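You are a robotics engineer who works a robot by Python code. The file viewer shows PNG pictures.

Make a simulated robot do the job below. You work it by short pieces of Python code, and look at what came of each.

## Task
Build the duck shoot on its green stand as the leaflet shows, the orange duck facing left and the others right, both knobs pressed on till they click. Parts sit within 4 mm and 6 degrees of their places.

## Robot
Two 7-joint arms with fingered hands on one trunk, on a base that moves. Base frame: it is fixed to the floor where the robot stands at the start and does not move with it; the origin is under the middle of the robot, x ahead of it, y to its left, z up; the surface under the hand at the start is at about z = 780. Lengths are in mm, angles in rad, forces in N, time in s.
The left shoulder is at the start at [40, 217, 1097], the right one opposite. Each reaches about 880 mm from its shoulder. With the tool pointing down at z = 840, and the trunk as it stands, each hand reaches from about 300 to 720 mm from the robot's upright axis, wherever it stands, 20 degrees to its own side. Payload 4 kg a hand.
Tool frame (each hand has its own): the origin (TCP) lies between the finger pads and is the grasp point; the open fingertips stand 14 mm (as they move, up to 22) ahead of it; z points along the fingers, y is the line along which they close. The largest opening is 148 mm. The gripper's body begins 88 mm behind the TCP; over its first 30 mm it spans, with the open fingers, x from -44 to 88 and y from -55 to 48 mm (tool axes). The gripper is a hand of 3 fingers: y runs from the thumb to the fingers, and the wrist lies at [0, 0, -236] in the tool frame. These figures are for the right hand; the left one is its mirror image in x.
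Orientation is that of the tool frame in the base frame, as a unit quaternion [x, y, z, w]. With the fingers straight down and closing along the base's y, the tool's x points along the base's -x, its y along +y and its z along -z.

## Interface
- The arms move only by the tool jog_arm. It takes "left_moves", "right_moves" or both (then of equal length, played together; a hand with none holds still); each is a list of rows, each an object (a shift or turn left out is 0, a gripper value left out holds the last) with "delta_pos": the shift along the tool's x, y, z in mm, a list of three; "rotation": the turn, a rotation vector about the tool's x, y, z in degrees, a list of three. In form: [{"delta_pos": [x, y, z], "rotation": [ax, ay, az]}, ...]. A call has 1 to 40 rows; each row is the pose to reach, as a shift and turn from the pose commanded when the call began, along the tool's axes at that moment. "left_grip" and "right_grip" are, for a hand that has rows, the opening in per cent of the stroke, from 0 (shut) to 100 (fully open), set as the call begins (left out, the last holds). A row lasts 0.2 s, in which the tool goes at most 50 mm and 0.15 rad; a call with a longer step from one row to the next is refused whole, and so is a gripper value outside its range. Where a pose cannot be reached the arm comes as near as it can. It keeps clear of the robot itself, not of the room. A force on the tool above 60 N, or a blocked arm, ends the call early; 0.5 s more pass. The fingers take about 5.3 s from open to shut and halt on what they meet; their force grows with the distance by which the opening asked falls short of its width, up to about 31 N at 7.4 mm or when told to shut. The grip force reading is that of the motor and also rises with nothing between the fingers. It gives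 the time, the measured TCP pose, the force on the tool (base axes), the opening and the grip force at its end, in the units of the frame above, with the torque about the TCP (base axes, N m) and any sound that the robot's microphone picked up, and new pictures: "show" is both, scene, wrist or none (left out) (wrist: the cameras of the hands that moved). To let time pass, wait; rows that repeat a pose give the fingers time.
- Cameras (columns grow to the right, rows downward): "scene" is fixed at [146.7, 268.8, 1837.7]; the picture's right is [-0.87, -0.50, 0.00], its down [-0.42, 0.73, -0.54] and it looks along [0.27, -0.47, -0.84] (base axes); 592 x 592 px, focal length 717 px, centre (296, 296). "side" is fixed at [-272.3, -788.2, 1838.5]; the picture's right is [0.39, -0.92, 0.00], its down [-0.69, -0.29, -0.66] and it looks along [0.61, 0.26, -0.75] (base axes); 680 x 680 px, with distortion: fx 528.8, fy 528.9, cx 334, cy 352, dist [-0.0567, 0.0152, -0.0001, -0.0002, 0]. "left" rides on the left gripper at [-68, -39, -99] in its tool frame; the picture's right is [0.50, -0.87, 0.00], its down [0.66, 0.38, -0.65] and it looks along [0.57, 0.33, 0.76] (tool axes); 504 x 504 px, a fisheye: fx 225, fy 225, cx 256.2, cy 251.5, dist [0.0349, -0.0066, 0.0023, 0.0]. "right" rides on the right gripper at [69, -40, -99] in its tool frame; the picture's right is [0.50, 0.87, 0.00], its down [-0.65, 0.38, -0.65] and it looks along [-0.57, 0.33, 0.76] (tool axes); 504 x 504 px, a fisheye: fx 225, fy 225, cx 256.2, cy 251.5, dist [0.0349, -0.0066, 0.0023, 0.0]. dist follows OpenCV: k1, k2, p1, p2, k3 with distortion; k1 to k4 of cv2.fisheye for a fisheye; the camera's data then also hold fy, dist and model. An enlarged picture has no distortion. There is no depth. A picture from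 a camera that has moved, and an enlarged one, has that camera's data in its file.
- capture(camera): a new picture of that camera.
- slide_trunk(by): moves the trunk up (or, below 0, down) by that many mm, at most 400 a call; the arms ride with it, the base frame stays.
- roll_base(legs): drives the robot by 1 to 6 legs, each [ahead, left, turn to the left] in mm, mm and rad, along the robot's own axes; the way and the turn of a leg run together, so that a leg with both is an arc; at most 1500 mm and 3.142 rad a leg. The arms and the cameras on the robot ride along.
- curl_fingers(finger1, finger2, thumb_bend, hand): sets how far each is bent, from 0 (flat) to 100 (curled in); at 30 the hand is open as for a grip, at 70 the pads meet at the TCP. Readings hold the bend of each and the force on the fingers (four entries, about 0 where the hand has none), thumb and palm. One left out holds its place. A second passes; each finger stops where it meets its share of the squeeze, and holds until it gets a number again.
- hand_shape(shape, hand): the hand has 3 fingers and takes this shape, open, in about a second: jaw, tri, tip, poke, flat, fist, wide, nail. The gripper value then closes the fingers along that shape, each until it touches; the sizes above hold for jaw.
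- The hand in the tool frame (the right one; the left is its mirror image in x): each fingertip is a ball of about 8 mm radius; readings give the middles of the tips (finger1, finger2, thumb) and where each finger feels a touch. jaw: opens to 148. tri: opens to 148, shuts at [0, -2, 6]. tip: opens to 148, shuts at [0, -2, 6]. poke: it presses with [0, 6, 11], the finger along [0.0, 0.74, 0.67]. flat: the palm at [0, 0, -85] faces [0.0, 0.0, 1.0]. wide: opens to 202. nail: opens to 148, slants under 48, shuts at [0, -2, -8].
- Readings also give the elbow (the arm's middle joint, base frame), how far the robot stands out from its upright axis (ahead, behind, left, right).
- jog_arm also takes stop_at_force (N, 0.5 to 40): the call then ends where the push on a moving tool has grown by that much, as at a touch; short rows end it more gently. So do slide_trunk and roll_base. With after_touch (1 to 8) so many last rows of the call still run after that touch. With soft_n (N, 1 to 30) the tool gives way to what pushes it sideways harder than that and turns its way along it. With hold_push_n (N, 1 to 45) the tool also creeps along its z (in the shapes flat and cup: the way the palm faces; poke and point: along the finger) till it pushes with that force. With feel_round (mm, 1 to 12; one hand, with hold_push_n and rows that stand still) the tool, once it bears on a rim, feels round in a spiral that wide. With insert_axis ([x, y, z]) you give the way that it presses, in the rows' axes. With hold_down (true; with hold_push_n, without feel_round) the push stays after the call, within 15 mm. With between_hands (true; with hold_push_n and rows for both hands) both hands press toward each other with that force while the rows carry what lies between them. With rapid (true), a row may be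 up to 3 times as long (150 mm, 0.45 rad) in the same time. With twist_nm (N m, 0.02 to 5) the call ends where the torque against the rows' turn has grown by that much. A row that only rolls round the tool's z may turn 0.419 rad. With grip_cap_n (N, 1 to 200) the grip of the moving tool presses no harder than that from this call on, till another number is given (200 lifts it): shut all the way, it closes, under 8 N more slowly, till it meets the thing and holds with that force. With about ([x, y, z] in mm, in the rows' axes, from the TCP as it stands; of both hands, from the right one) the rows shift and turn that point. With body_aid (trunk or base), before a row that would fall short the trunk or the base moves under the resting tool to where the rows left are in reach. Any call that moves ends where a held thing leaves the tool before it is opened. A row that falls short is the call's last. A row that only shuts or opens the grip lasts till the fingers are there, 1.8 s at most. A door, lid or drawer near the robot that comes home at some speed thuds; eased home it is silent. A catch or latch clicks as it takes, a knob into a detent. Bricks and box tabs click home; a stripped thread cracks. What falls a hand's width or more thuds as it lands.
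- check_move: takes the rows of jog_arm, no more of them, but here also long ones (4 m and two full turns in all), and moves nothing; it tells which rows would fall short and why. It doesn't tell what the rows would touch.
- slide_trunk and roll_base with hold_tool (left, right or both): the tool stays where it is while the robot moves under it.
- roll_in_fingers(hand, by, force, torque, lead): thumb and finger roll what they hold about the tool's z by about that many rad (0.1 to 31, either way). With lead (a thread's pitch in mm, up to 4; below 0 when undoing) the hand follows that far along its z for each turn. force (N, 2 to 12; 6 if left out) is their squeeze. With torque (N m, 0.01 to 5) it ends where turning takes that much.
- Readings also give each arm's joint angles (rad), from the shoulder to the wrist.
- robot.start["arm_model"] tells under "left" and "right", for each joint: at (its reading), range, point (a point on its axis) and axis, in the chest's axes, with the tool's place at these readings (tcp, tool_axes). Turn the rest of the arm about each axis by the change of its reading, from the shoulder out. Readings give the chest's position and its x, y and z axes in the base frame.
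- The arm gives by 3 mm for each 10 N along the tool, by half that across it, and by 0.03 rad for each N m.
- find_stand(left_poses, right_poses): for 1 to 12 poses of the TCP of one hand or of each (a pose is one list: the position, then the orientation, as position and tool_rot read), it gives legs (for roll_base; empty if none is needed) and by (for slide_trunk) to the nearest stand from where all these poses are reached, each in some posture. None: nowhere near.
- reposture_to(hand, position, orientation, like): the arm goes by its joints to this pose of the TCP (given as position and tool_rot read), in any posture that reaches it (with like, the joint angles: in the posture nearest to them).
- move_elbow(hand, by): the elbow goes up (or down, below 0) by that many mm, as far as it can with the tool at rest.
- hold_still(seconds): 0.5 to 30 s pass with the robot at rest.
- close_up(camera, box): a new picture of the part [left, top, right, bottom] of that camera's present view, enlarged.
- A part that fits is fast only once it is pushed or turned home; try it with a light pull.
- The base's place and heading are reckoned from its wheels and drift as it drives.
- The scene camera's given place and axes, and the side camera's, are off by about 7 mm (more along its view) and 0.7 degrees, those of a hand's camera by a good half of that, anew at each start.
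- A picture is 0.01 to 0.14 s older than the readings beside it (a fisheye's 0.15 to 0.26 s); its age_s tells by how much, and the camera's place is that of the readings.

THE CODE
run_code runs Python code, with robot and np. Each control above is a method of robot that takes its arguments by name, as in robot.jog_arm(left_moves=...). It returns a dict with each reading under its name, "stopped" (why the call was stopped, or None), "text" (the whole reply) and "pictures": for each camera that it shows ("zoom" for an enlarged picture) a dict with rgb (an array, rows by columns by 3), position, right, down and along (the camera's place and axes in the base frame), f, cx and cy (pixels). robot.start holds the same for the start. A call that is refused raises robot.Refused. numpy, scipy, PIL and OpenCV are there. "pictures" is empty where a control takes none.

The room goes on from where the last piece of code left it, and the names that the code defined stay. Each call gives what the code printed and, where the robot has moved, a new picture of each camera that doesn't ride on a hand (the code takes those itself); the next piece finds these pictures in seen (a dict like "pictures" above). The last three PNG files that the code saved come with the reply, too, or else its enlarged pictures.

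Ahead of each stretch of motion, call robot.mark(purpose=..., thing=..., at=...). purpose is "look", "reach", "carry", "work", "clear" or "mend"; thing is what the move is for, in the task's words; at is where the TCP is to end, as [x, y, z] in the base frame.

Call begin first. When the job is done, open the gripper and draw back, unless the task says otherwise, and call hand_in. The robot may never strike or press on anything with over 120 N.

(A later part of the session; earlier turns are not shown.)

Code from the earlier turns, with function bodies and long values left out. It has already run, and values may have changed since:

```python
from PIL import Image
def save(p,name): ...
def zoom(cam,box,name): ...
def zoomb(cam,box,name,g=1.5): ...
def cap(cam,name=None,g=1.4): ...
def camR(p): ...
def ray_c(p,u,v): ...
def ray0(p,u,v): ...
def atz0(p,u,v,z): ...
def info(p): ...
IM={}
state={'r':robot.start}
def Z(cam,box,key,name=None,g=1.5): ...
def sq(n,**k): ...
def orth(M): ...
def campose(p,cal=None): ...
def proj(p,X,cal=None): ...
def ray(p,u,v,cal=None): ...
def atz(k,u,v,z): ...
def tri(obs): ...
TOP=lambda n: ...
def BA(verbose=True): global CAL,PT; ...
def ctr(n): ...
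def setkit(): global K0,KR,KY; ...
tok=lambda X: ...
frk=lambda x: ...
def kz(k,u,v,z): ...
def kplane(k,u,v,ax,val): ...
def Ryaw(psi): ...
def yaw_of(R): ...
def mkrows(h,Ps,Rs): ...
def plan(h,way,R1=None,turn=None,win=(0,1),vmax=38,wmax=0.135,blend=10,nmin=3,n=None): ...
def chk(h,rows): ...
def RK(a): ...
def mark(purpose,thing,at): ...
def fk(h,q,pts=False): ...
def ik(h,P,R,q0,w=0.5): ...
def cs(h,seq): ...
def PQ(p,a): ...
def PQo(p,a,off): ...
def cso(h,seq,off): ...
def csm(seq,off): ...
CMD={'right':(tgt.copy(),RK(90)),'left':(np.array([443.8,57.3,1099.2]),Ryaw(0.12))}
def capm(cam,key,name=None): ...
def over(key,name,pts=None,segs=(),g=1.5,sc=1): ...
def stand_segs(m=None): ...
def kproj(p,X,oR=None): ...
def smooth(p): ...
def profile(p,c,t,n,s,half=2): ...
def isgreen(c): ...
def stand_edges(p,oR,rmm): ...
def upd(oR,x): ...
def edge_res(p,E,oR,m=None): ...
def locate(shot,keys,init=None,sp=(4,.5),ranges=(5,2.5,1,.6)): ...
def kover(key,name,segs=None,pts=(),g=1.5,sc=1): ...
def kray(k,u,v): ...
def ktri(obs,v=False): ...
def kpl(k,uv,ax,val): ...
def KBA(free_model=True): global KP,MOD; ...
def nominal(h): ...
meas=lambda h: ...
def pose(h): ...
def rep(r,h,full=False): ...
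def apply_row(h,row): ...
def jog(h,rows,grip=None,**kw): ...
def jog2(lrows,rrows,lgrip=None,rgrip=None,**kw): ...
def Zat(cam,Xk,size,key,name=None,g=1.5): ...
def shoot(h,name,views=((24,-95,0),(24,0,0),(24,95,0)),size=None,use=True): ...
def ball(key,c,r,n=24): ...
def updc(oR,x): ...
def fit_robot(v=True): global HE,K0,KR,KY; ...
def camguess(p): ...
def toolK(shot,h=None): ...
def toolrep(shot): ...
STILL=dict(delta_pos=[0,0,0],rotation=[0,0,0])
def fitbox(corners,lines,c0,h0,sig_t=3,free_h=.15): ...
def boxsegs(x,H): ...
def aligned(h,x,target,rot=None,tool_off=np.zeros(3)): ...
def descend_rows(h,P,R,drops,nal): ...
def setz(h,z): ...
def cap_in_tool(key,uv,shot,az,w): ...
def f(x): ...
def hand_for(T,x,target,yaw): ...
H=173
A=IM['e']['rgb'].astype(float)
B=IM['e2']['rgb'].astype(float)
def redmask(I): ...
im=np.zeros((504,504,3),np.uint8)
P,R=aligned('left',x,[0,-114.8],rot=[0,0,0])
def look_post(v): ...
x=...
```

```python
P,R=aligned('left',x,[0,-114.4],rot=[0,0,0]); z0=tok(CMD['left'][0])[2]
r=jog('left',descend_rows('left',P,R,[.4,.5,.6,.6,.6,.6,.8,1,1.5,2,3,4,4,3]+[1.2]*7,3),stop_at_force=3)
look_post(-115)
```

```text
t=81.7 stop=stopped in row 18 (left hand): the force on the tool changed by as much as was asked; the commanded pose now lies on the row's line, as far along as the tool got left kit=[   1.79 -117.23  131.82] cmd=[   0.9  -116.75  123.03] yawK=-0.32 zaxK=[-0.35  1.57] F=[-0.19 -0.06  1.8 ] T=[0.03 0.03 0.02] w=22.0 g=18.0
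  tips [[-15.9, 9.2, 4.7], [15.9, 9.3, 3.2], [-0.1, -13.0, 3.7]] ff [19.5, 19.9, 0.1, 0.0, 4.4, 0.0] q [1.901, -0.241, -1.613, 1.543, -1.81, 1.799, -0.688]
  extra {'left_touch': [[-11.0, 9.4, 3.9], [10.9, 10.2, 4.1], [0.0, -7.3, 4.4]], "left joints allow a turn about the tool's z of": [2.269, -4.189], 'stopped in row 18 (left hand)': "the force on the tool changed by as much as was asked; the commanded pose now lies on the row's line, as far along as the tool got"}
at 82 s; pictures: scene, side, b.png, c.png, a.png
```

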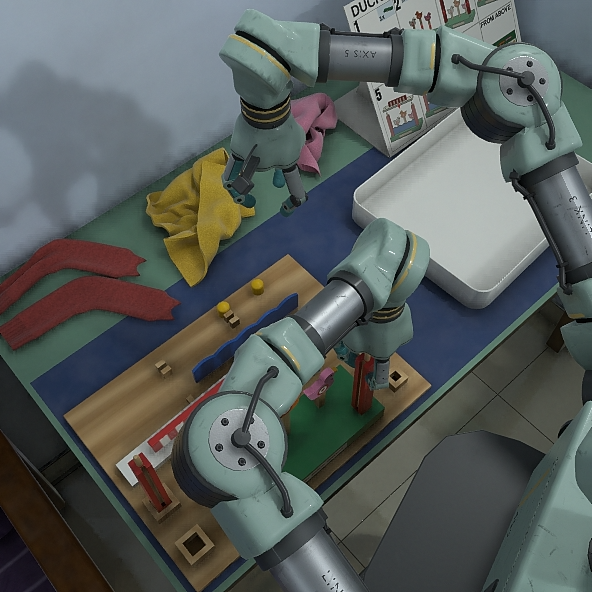

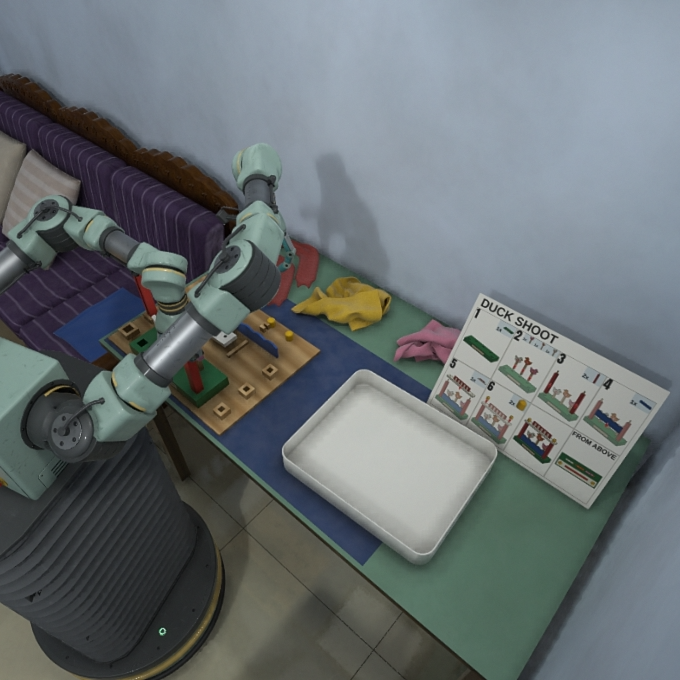

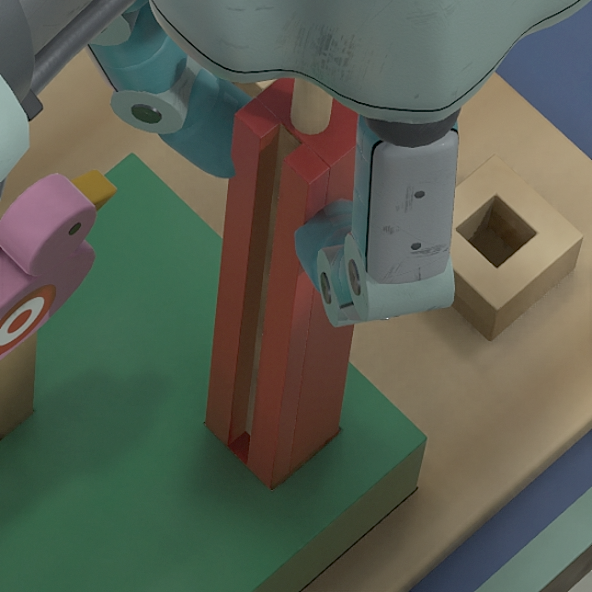

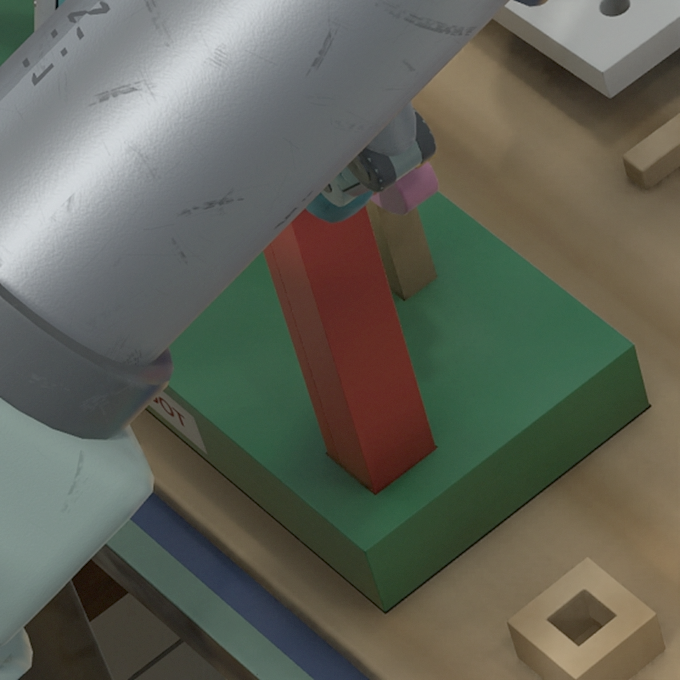

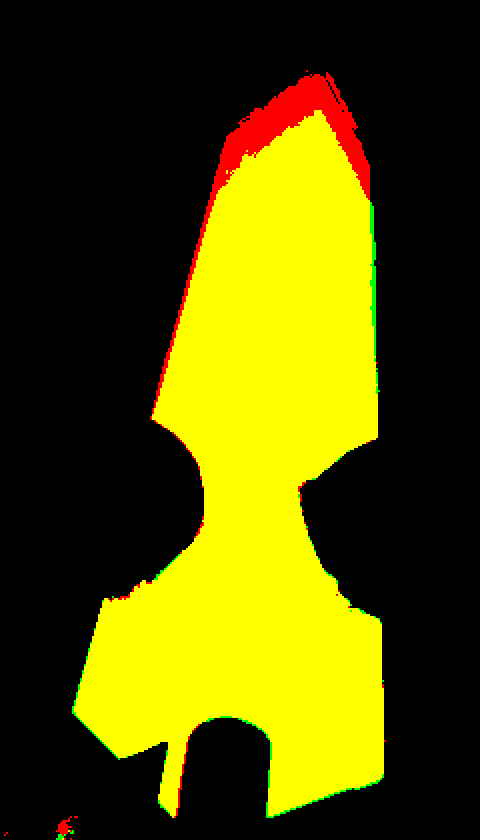

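```python
print('top',kpl('d',(234,114),1,-104),kpl('d',(310,183),1,-104),kpl('d',(234,114),0,11),'groove',kpl('d',(229,444),1,-104),kpl('d',(250,463),1,-104))
print('HL floor',kpl('s1',(309,353),0,11.4),kpl('s1',(309,353),1,103.6),kpl('s1',(247,404),0,11.4),kpl('s1',(352,402),1,103.6))
setz('left',130.5); a=tok(CMD['left'][0])
mark('clear','red post',frk(a)); jog('left',[STILL],33)
g=np.array([93.3,199.9,125.]); 
rows=plan('left',[frk(a+[0,0,85]),frk(g+[0,0,90]),frk(g)],RK(90.2),win=(.2,.8),vmax=36,blend=9); tx=robot.check_move(left_moves=rows)['text']; print(len(rows),tx)
if state['r']['left_gripper_width']>42 and 'every row' in tx:
    mark('reach','red post',frk(g)); jog('left',rows+[rows[-1]])
    shoot('left','L10'); toolrep('L10'); Z('left',[170,130,340,300],'e2','a.png')['shot']='L10'; Zat('scene',(0,-115,90),100,'d','b.png');
```

```text
top [  13.89 -104.    149.25] [  -8.28 -104.    150.49] [  11.   -100.52  157.74] groove [   3.23 -104.      0.91] [  -3.66 -104.      1.81]
HL floor [ 11.4  103.83 -24.04] [ 11.86 103.6  -25.66] [ 11.4  123.3  -22.65] [ -4.88 103.6  -24.18]
t=83.0 stop=None left kit=[   1.73 -116.72  132.02] cmd=[   0.9  -116.75  130.5 ] yawK=-0.56 zaxK=[-0.24  1.59] F=[-0.06  0.19 -0.5 ] T=[-0.04 -0.01 -0.02] w=49.2 g=0.1
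  tips [[-29.0, 16.4, 5.6], [28.4, 16.2, 6.1], [0.2, -30.9, 5.0]] ff [0.0, 0.1, 0.0, 0.0, 0.1, 0.0] q [1.901, -0.239, -1.613, 1.546, -1.81, 1.798, -0.686]
  extra {'left_mean force': [-0.21, -0.19, 0.69], 'right_mean force': [0.26, -0.16, -0.07], "left joints allow a turn about the tool's z of": [2.269, -4.189]}
21 every row is in reach
left fingertips at the last pose, as now bent (base frame): [[483.0, 134.0, 939.0], [466.0, 81.0, 939.0], [520.0, 93.0, 940.0]]
t=87.8 stop=None left kit=[ 93.36 199.8  126.62] cmd=[ 93.3 199.9 125. ] yawK=90.07 zaxK=[ 0.14 -0.39] F=[-0.63  0.33 -0.8 ] T=[-0.01  0.01  0.01] w=49.4 g=0.0
  tips [[-29.0, 16.4, 5.6], [28.4, 16.2, 6.1], [0.2, -30.9, 5.0]] ff [0.0, 0.0, 0.0, 0.0, 0.0, 0.0] q [1.838, 0.419, -1.717, 1.538, -1.92, 1.862, 0.197]
  extra {"left joints allow a turn about the tool's z of": [3.142, -3.316]}
L10 n 141 med px 0.26 dx [ 1.89 -1.3   3.3   0.26 -0.27 -0.18] sd [0.17 0.12 0.3  0.04 0.03 0.03] o [134.63 264.81 225.02]
L10 tool seen at [ 93.34 199.22 128.2 ] minus cmd [ 0.04 -0.68  3.2 ] rot err [ 0.16  0.07 -0.31] minus meas [-0.02 -0.58  1.58]
at 88 s; pictures: scene, side, a.png, b.png
```

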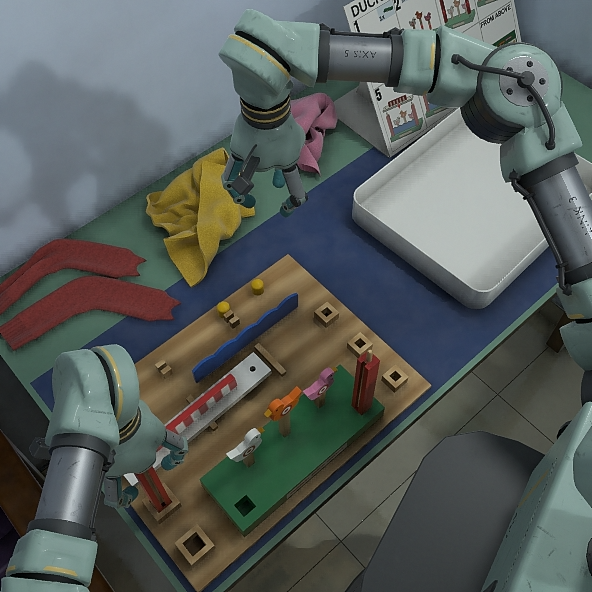

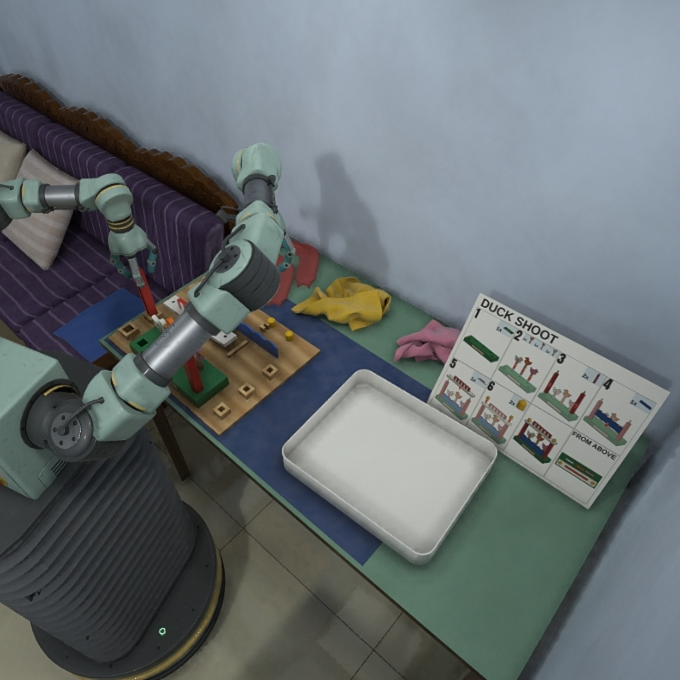

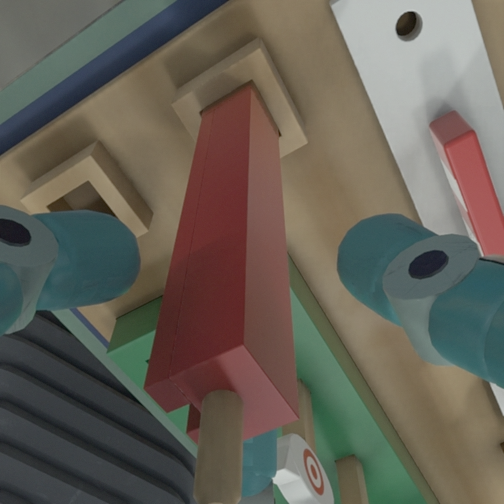

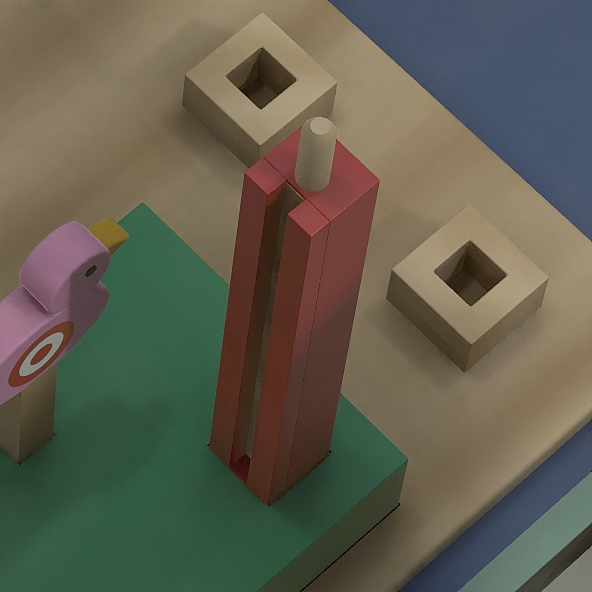

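```python
IM['postR_s']=IM['d']
r=jog('left',[STILL],0,grip_cap_n=22)
a=tok(CMD['left'][0]); P=np.array([0.0,119.3,125+28.7+13])
rows=plan('left',[frk(a+[0,0,58]),frk(P+[0,0,18]),frk(P)],RK(180.2),turn=90,win=(.22,.85),vmax=26,blend=7); tx=robot.check_move(left_moves=rows)['text']; print(len(rows),tx)
if 'every row' in tx and 15<r['left_gripper_width']<30:
    mark('carry','red post',frk(P-[0,0,37])); jog('left',rows+[rows[-1]]*3)
    shoot('left','L11',views=((24,95,0),(24,0,0))); toolrep('L11'); Z('left',[170,130,340,300],'e2')['shot']='L11'
    Zat('left',(0,115,20),84,'a','a.png'); Zat('scene',(0,115,70),90,'d','b.png'); Zat('side',(0,115,70),80,'c','c.png');
```

```text
t=90.0 stop=None left kit=[ 93.08 200.03 126.42] cmd=[ 93.3 199.9 125. ] yawK=90.07 zaxK=[-0.02 -0.41] F=[-0.67 -0.53  1.1 ] T=[0.01 0.04 0.01] w=18.1 g=22.3
  tips [[-18.0, 7.5, 5.1], [14.0, 5.3, 4.8], [-0.4, -11.9, 3.4]] ff [19.4, 19.3, 0.1, 0.1, 16.5, 0.0] q [1.838, 0.421, -1.717, 1.538, -1.92, 1.862, 0.197]
  extra {'left_mean force': [-0.17, -0.02, -0.03], 'left_touch': [[-13.0, 7.9, 5.4], [9.2, 5.9, 4.3], [0.3, -6.9, 4.1]], 'right_mean force': [0.2, -0.02, -0.03], "left joints allow a turn about the tool's z of": [3.142, -3.316]}
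18 every row is in reach
left fingertips at the last pose, as now bent (base frame): [[357.0, 52.0, 982.0], [388.0, 44.0, 982.0], [380.0, 66.0, 983.0]]
t=94.3 stop=None left kit=[ -1.87 118.43 167.02] cmd=[  0.  119.3 166.7] yawK=-179.73 zaxK=[ 0.15 -0.21] F=[ 0.1   0.03 -0.9 ] T=[-0.   -0.03  0.01] w=17.0 g=22.5
  tips [[-17.1, 8.8, 5.3], [14.1, 7.0, 5.7], [0.3, -10.8, 4.1]] ff [23.4, 23.2, 0.0, 0.1, 12.6, 0.1] q [1.785, 0.391, -1.422, 1.911, -2.037, 2.119, 2.093]
  extra {'left_mean force': [0.11, 0.15, -0.46], 'left_touch': [[-12.8, 8.4, 5.3], [9.3, 6.7, 6.1], [0.3, -6.3, 5.8]], 'right_mean force': [0.15, 0.29, 0.25], "left joints allow a turn about the tool's z of": [5.061, -1.396]}
L11 n 53 med px 0.1 dx [ 0.05  1.99  1.   -0.02 -0.38 -0.32] sd [1.07 0.46 0.79 0.21 0.13 0.1 ] o [-67.63 161.85 263.91]
L11 tool seen at [ -1.71 119.77 167.66] minus cmd [-1.71  0.47  0.96] rot err [-0.71  0.07 -0.05] minus meas [0.16 1.34 0.63]
at 94 s; pictures: scene, side, a.png, b.png, c.png
```

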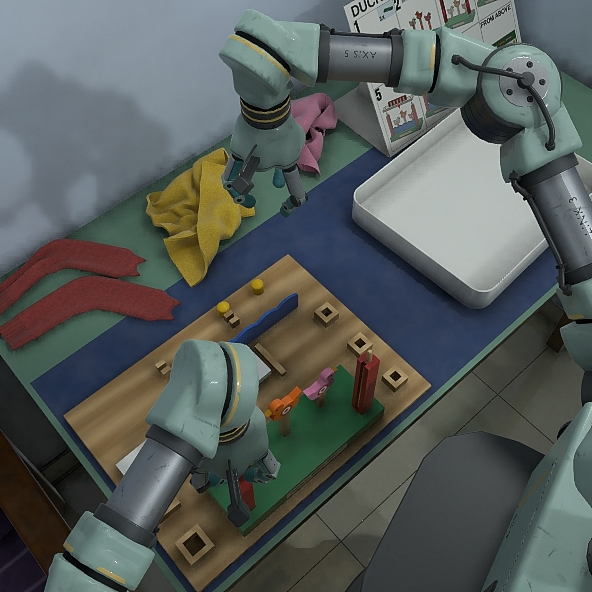

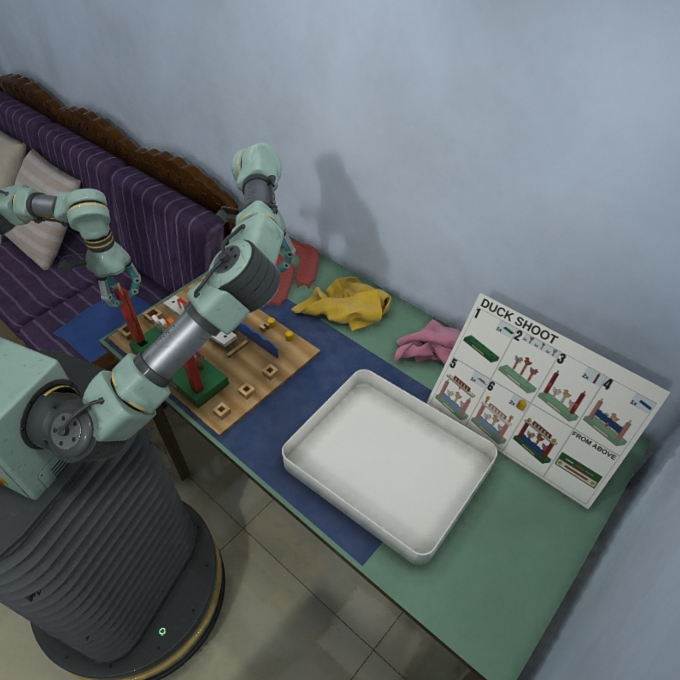

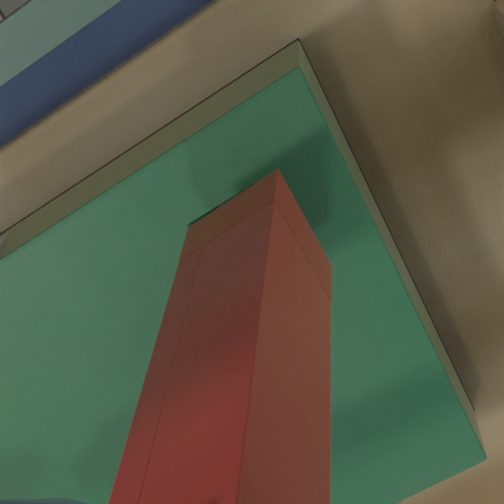

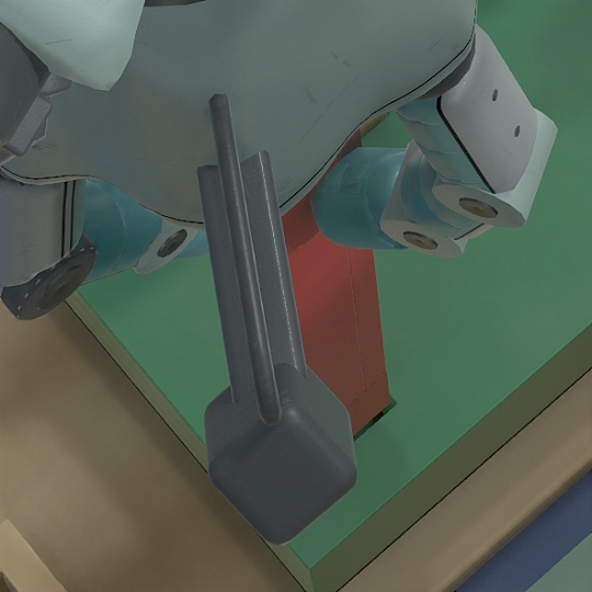

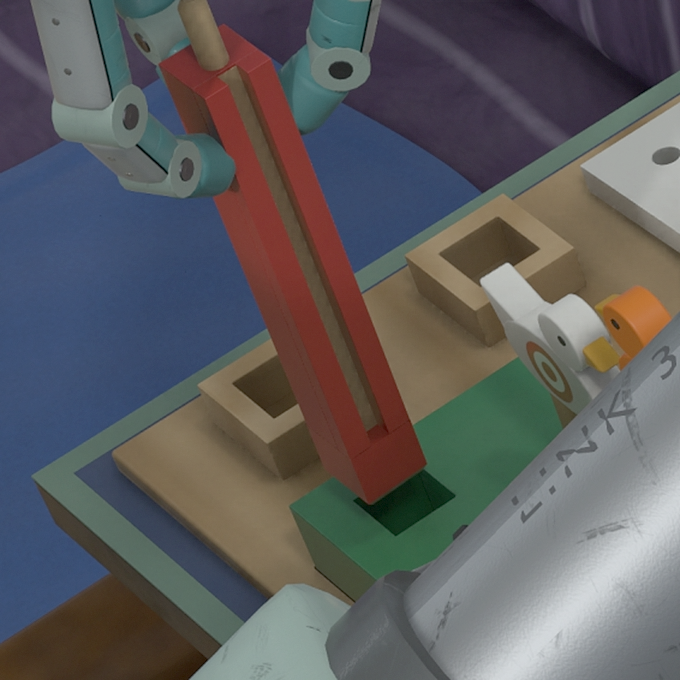

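```python
x=fitbox([('a','fl',0,(278,169)),('a','fr',0,(190,226)),('a','bl',0,(331,264)),('c','fr',0,(368,505)),('c','fl',0,(325,470)),('c','br',0,(427,465)),('c','fl',H,(159,64)),('c','fr',H,(206,97)),('c','br',H,(271,58)),('c','bl',H,(224,25)),('d','fr',0,(391,403))],[('a','fr',(108,500)),('a','fl',(238,500)),('a','bl',(331,500)),('d','fr',(373,255))],[-3,119,14],10.92)
```

```text
bottom [ -3.19 118.02  14.05] rot(deg about u,v,z) [ 1.67 -0.08  1.33] half [10.99] sd [0.09 0.1  0.15 0.06 0.05 0.26 0.04] res [ 0.55 -1.23 -0.81 -0.89  0.01 -0.08  1.45  0.59  1.22  0.69  1.06  0.63 -0.7  -1.61 -1.03  1.08  0.32 -0.5   0.59 -2.58 -1.6   0.29  0.84 -1.37 -1.23  0.92]
at 94 s; pictures: none, as the robot has not moved
```

```python
P,R=aligned('left',x,[0,115.0],rot=[1.3,0,1.3]); print(P)
jog('left',descend_rows('left',P,R,[1,2.5,3,2.5,1.3,.5,0,0],5))
shoot('left','L12',views=((24,95,0),(24,0,0))); toolrep('L12')
Zat('left',(0,115,10),84,'a','a.png'); Zat('scene',(0,115,70),90,'d','b.png'); Zat('side',(0,115,70),80,'c','c.png');
```

```text
[  3.26 119.67 166.63]
t=96.1 stop=None left kit=[  2.74 120.11 155.82] cmd=[  3.26 119.67 155.83] yawK=179.22 zaxK=[-0.09 -1.75] F=[-0.28  0.54 -0.8 ] T=[-0.01  0.02  0.02] w=17.3 g=22.3
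  tips [[-17.1, 8.8, 5.3], [14.1, 7.0, 5.7], [0.5, -12.5, 4.4]] ff [24.3, 24.0, 0.1, 0.0, 11.0, 0.0] q [1.754, 0.401, -1.422, 1.904, -2.042, 2.087, 2.07]
  extra {'left_mean force': [-0.18, -0.07, -0.3], 'left_touch': [[-13.2, 8.7, 5.5], [9.3, 6.9, 6.1], [0.4, -6.7, 4.1]], 'right_mean force': [-0.05, -0.17, -0.15], "left joints allow a turn about the tool's z of": [5.061, -1.396]}
L12 n 56 med px 0.13 dx [ 0.34  3.67  0.85  0.07 -0.68 -0.34] sd [0.99 0.44 0.74 0.21 0.12 0.1 ] o [-61.26 166.5  252.02]
L12 tool seen at [  3.34 120.65 156.59] minus cmd [0.08 0.98 0.76] rot err [-0.86  0.34  0.06] minus meas [0.59 0.54 0.77]
at 96 s; pictures: scene, side, a.png, b.png, c.png
```

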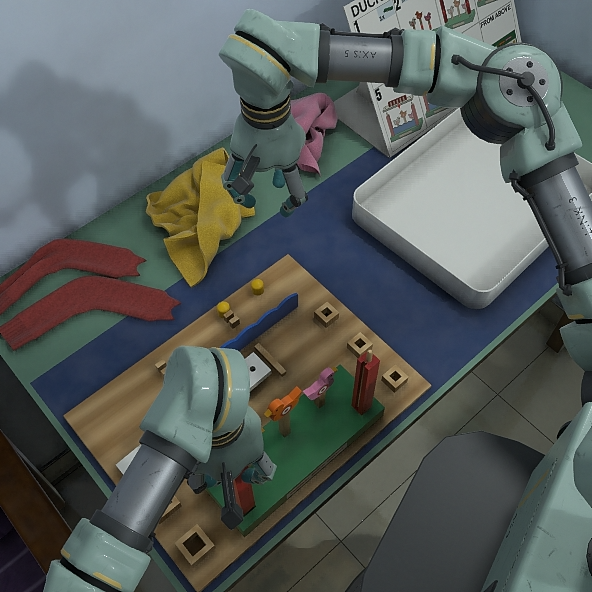

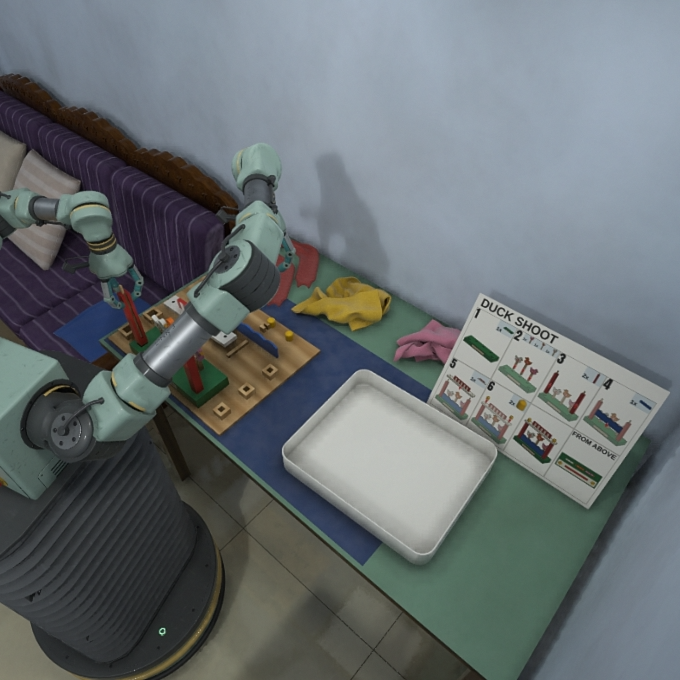

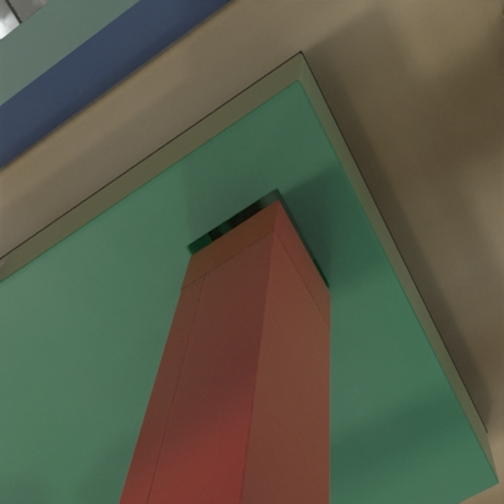

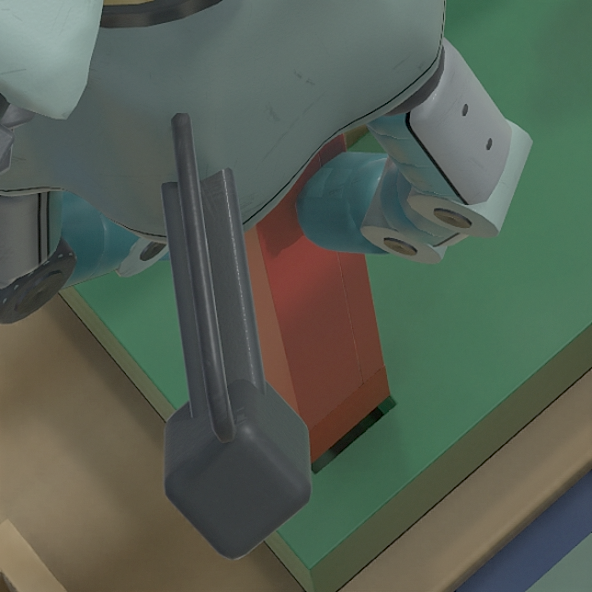

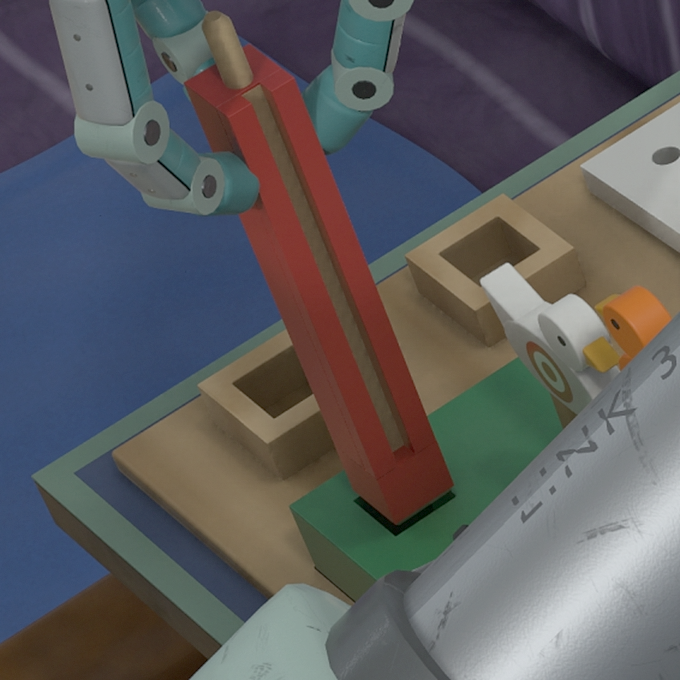

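```python
x=fitbox([('a','fl',0,(278,199)),('a','fr',0,(191,257)),('a','bl',0,(330,293)),('c','fr',0,(396,526)),('c','fl',0,(353,490)),('c','br',0,(455,487)),('c','fl',H,(185,82)),('c','fr',H,(230,116)),('c','br',H,(295,77)),('c','bl',H,(249,44)),('d','fr',0,(391,394))],[('a','fr',(120,500)),('a','fl',(241,500)),('a','bl',(329,500)),('d','fr',(364,258)),('d','fl',(262,245))],[0,115,4],10.95)
if np.hypot(x[0],x[1]-115)<2:
    P,R=aligned('left',x,[0,115.0],rot=x[3:6]*[0,0,.7]); print(P)
    r=jog('left',descend_rows('left',P,R,[.3,.5,.6,.7,.7,.7,.8,1,1.5,2,3,4,4,3]+[1.2]*8,3),stop_at_force=3.5)
    Zat('scene',(0,115,70),90,'d','b.png'); Zat('side',(0,115,70),80,'c','c.png');
```

```text
bottom [  1.23 115.09   2.76] rot(deg about u,v,z) [0.34 0.13 0.81] half [10.97] sd [0.09 0.1  0.15 0.06 0.05 0.26 0.04] res [ 0.03  0.39  0.39 -0.56  0.32 -0.22  0.48  0.01  1.43  2.01 -0.18 -0.27 -0.52 -0.48 -0.34 -0.02  0.56 -0.78  1.29 -1.63 -1.38  0.57 -0.61 -3.06 -0.69  0.07
  3.85]
[  2.07 119.57 155.83]
t=100.5 stop=stopped in row 19 (left hand): the force on the tool changed by as much as was asked; the commanded pose now lies on the row's line, as far along as the tool got left kit=[  3.32 118.3  130.32] cmd=[  2.07 119.57 123.43] yawK=178.74 zaxK=[-0.01 -1.51] F=[-0.44  0.07  2.  ] T=[0.05 0.01 0.02] w=16.4 g=21.9
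  tips [[-17.4, 9.4, 4.8], [14.1, 7.0, 5.7], [1.5, -11.8, 5.6]] ff [25.1, 25.1, 0.0, 0.1, 8.4, 0.1] q [1.707, 0.408, -1.442, 1.932, -2.073, 2.054, 2.093]
  extra {'left_touch': [[-13.6, 10.3, 4.8], [9.4, 7.4, 5.6], [0.0, -5.9, 5.4]], "left joints allow a turn about the tool's z of": [5.061, -1.396], 'stopped in row 19 (left hand)': "the force on the tool changed by as much as was asked; the commanded pose now lies on the row's line, as far along as the tool got"}
at 101 s; pictures: scene, side, b.png, c.png
```

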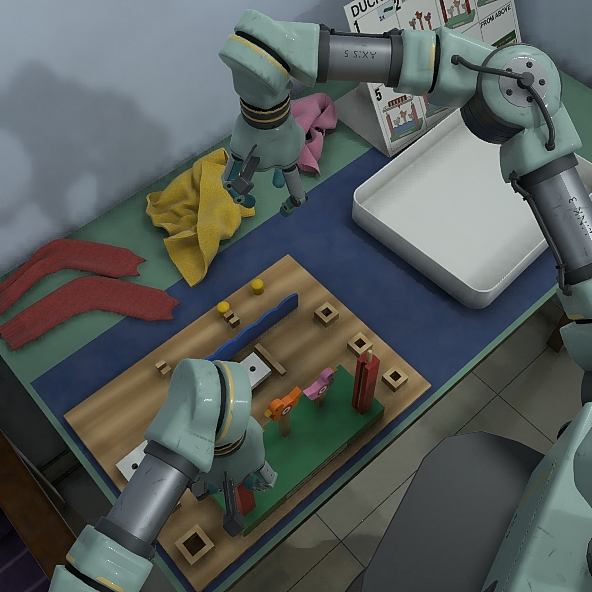

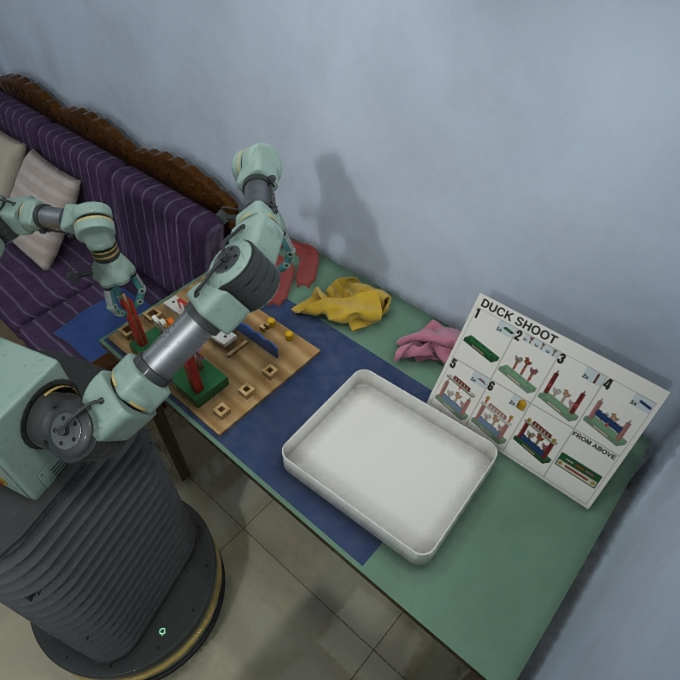

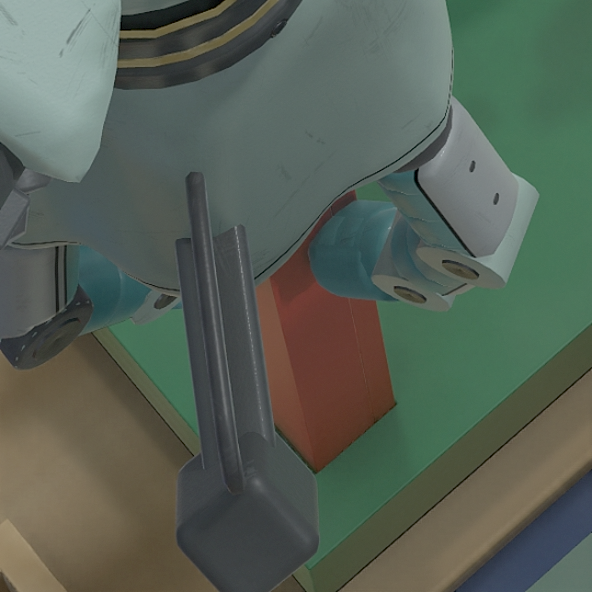

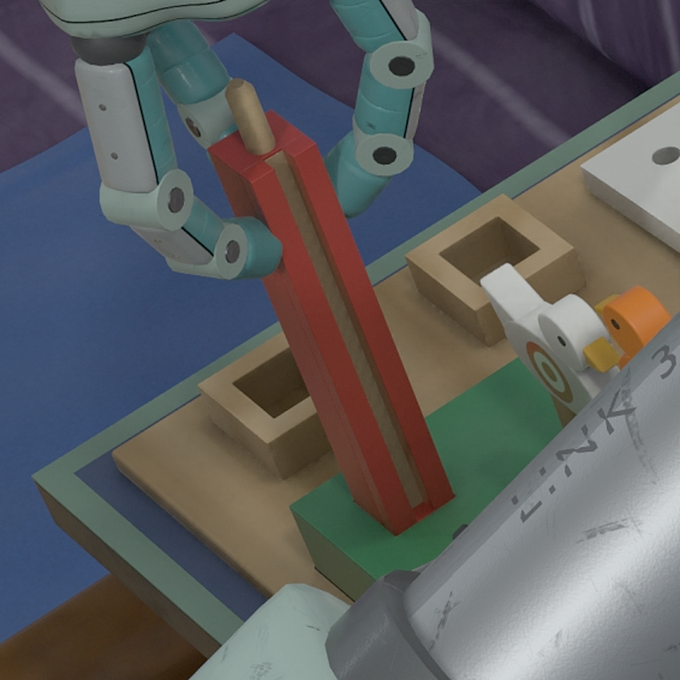

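```python
shoot('right','R12',use=False); toolrep('R12')
Zat('right',(213,-70,0),140,'a','a.png'); Zat('scene',(213,-130,0),80,'b','b.png'); Zat('right',(213,-64,20),60,'c','c.png')
g=np.array([213.7,-63.7,19.]); chk('right',plan('right',[frk(g+[0,0,90]),frk(g)],RK(270)))
cs('right',[(g+[0,0,90],270),(g,270),(g+[0,0,215],270),((0,0,235),270),((0,0,50),270)])
```

```text
R12 n 189 med px 0.13 dx [-0.59 -0.47  1.7   0.08  0.22  0.13] sd [0.62 1.27 0.51 0.14 0.09 0.13] o [194.86 -78.78 363.27]
R12 tool seen at [ 236.97 -149.43  260.11] minus cmd [1.97 0.57 3.11] rot err [0.14 0.06 0.12] minus meas [-0.62 -0.11  2.49]
every row is in reach
right fingertips at the last pose, as now bent (base frame): [[547.0, -165.0, 834.0], [531.0, -215.0, 834.0], [496.0, -176.0, 834.0]]
every row is in reach
right fingertips at the last pose, as now bent (base frame): [[362.0, -40.0, 865.0], [347.0, -89.0, 865.0], [312.0, -51.0, 866.0]]
at 101 s; pictures: scene, side, a.png, b.png, c.png
```

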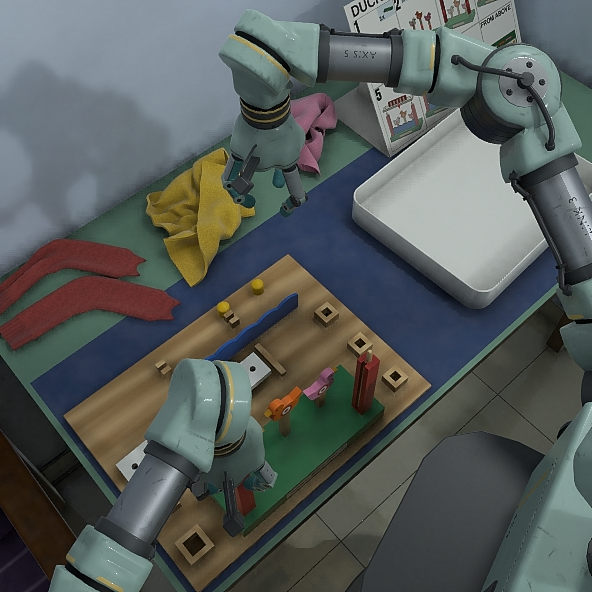

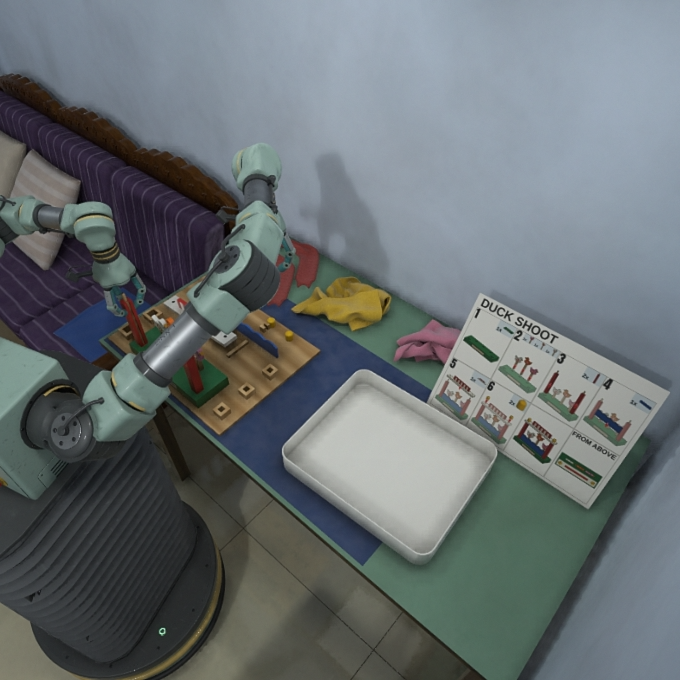

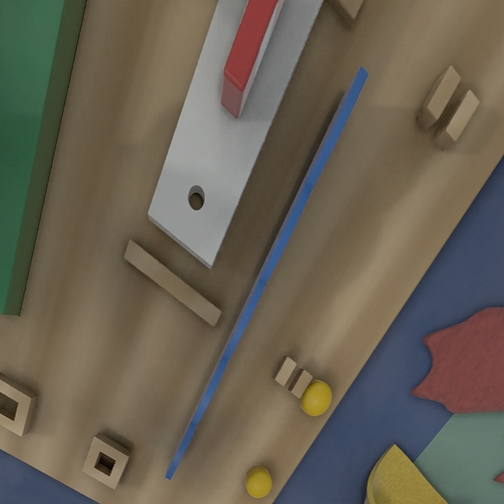

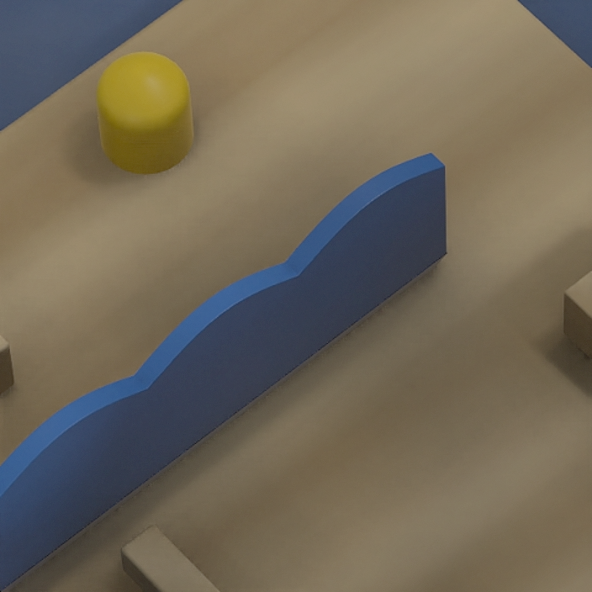

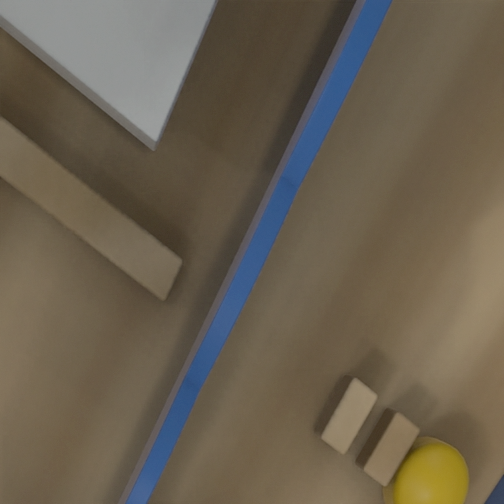

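```python
print('R top f',ktri([('a',(165,476)),('b',(444,165)),('d2',(349,268))],True),'R top b',ktri([('a',(171,480)),('b',(432,152)),('d2',(356,263))],True))
print('L top f',ktri([('a',(360,67)),('sD',(61,490))],True),'L top b',ktri([('a',(368,73)),('sD',(54,482))],True))
print('valleys',ktri([('c',(281,178)),('sD',(254,343))],True),ktri([('c',(187,376)),('b',(147,389))],True),kpl('c',(299,186),2,13.5),kpl('c',(202,385),2,13.5))
print('crest',kpl('b',(70,416),0,211.3),kpl('b',(222,311),0,211.3),'foot',kpl('b',(447,254),0,211.3))
print('knob1',ktri([('a',(259,484)),('b',(143,84)),('d2',(428,176))],True),'knob2',ktri([('c',(435,476)),('s7',(155,346)),('d2',(316,94))],True))
for k,n in(('a','wv_r'),('b','wv_s'),('c','wv_r2')): IM[n]=IM[k]
```

```text
miss [0.42 0.61 0.68]
  miss [0.74 0.86 0.27]
R top f [ 211.49 -172.3    11.94] R top b [ 216.23 -172.51   11.57]
  miss [0.19 0.19]
  miss [0.66 0.66]
L top f [210.89  45.44  12.66] L top b [215.19  45.71  13.  ]
  miss [0.66 0.66]
  miss [0.63 0.63]
valleys [212.08 -41.12  10.42] [211.43 -85.05  11.09] [215.98 -40.92  13.5 ] [216.04 -84.1   13.5 ]
crest [211.3  -64.93  22.68] [ 211.3  -107.81   19.27] foot [ 211.3  -173.3   -27.23]
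  miss [0.9  0.75 0.22]
  miss [2.57 1.72 1.12]
knob1 [ 285.04 -143.85  -10.11] knob2 [287.55 -70.67  -9.51]
at 101 s; pictures: none, as the robot has not moved
```

```python
setz('left',130.3); a=tok(CMD['left'][0])
mark('clear','red post',frk(a)); jog('left',[STILL],33)
CMD['right']=(frk((236.0,-149.3,259.0)),CMD['right'][1])
g=np.array([216.0,-63.5,15.])
lr=plan('left',[frk(a+[0,0,95]),frk((55,305,258))],RK(90.2),turn=-90,win=(.28,1),vmax=32,blend=10)
rr=plan('right',[frk(g+[0,0,100]),frk(g+[0,0,32])],RK(270),n=len(lr),blend=15)
tx=robot.check_move(left_moves=lr,right_moves=rr)['text']; print(len(rr),tx)
if state['r']['left_gripper_width']>42 and 'every row' in tx:
    mark('reach','blue wave',frk(g)); jog2(lr+[lr[-1]]*2,rr)
    shoot('right','R13',views=((40,-95,0),(40,0,0),(60,-130,0)),size=110); toolrep('R13')
    Z('right',[170,110,340,280],'a','a.png')['shot']='R13'; Zat('scene',(213,-64,25),100,'b','b.png'); kover('_right','c.png',[],[(211.3,-63.5,20),(216,-63.5,20),(211.3,45.5,12),(211.3,-172.6,12),(74,-140,0)])
```

```text
t=101.9 stop=None left kit=[  3.09 118.02 130.02] cmd=[  2.07 119.57 130.3 ] yawK=178.74 zaxK=[-0.01 -1.51] F=[-0.92 -0.4  -0.1 ] T=[-0.01  0.02  0.  ] w=50.4 g=0.0
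  tips [[-28.3, 17.5, 5.2], [27.6, 16.4, 5.9], [0.4, -32.2, 4.7]] ff [0.0, 0.1, 0.0, 0.0, 0.0, 0.0] q [1.705, 0.408, -1.442, 1.934, -2.073, 2.054, 2.094]
  extra {'left_mean force': [0.17, 0.24, 0.73], 'right_mean force': [-0.16, 0.19, -0.03], "left joints allow a turn about the tool's z of": [5.061, -1.396]}
18 every row is in reach
left fingertips at the last pose, as now bent (base frame): [[477.0, 247.0, 1072.0], [461.0, 193.0, 1072.0], [516.0, 205.0, 1073.0]]
right fingertips at the last pose, as now bent (base frame): [[548.0, -166.0, 860.0], [532.0, -215.0, 860.0], [497.0, -177.0, 860.0]]
t=106.1 stop=None left kit=[ 56.31 306.8  256.32] cmd=[ 55. 305. 258.] yawK=90.23 zaxK=[0. 0.] F=[-0.79 -0.15  0.3 ] T=[ 0.02 -0.   -0.01] w=50.4 g=0.1
  tips [[-28.3, 17.5, 5.2], [27.6, 16.4, 5.9], [0.4, -32.2, 4.7]] ff [0.1, 0.0, 0.0, 0.0, 0.1, 0.1] q [2.133, 0.583, -1.817, 1.414, -1.857, 2.124, -0.23]
t=106.1 stop=None right kit=[214.45 -62.34  45.22] cmd=[216.  -63.5  47. ] yawK=-89.93 zaxK=[-0.16 -0.02] F=[-0.33 -0.94 -1.3 ] T=[-0.01 -0.01  0.01] w=42.9 g=0.1
  tips [[26.2, 14.9, 6.4], [-25.7, 15.4, 5.1], [0.6, -30.0, 6.0]] ff [0.0, 0.1, 0.0, 0.1, 0.0, 0.0] q [1.808, 0.51, -1.969, 1.438, -1.791, 1.581, -2.449]
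  extra {'left_mean force': [0.12, -0.35, 0.4], 'right_mean force': [0.23, 0.41, -0.42], "left joints allow a turn about the tool's z of": [2.793, -3.665], "right joints allow a turn about the tool's z of": [5.934, -0.524]}
R13 n 127 med px 0.21 dx [-1.01 -0.83  1.68  0.08  0.14  0.1 ] sd [0.21 0.36 0.46 0.08 0.06 0.11] o [172.86   7.59 149.86]
R13 tool seen at [214.65 -63.2   46.67] minus cmd [-1.35  0.3  -0.33] rot err [0.09 0.19 0.05] minus meas [ 0.2  -0.86  1.44]
at 106 s; pictures: scene, side, a.png, b.png, c.png
```

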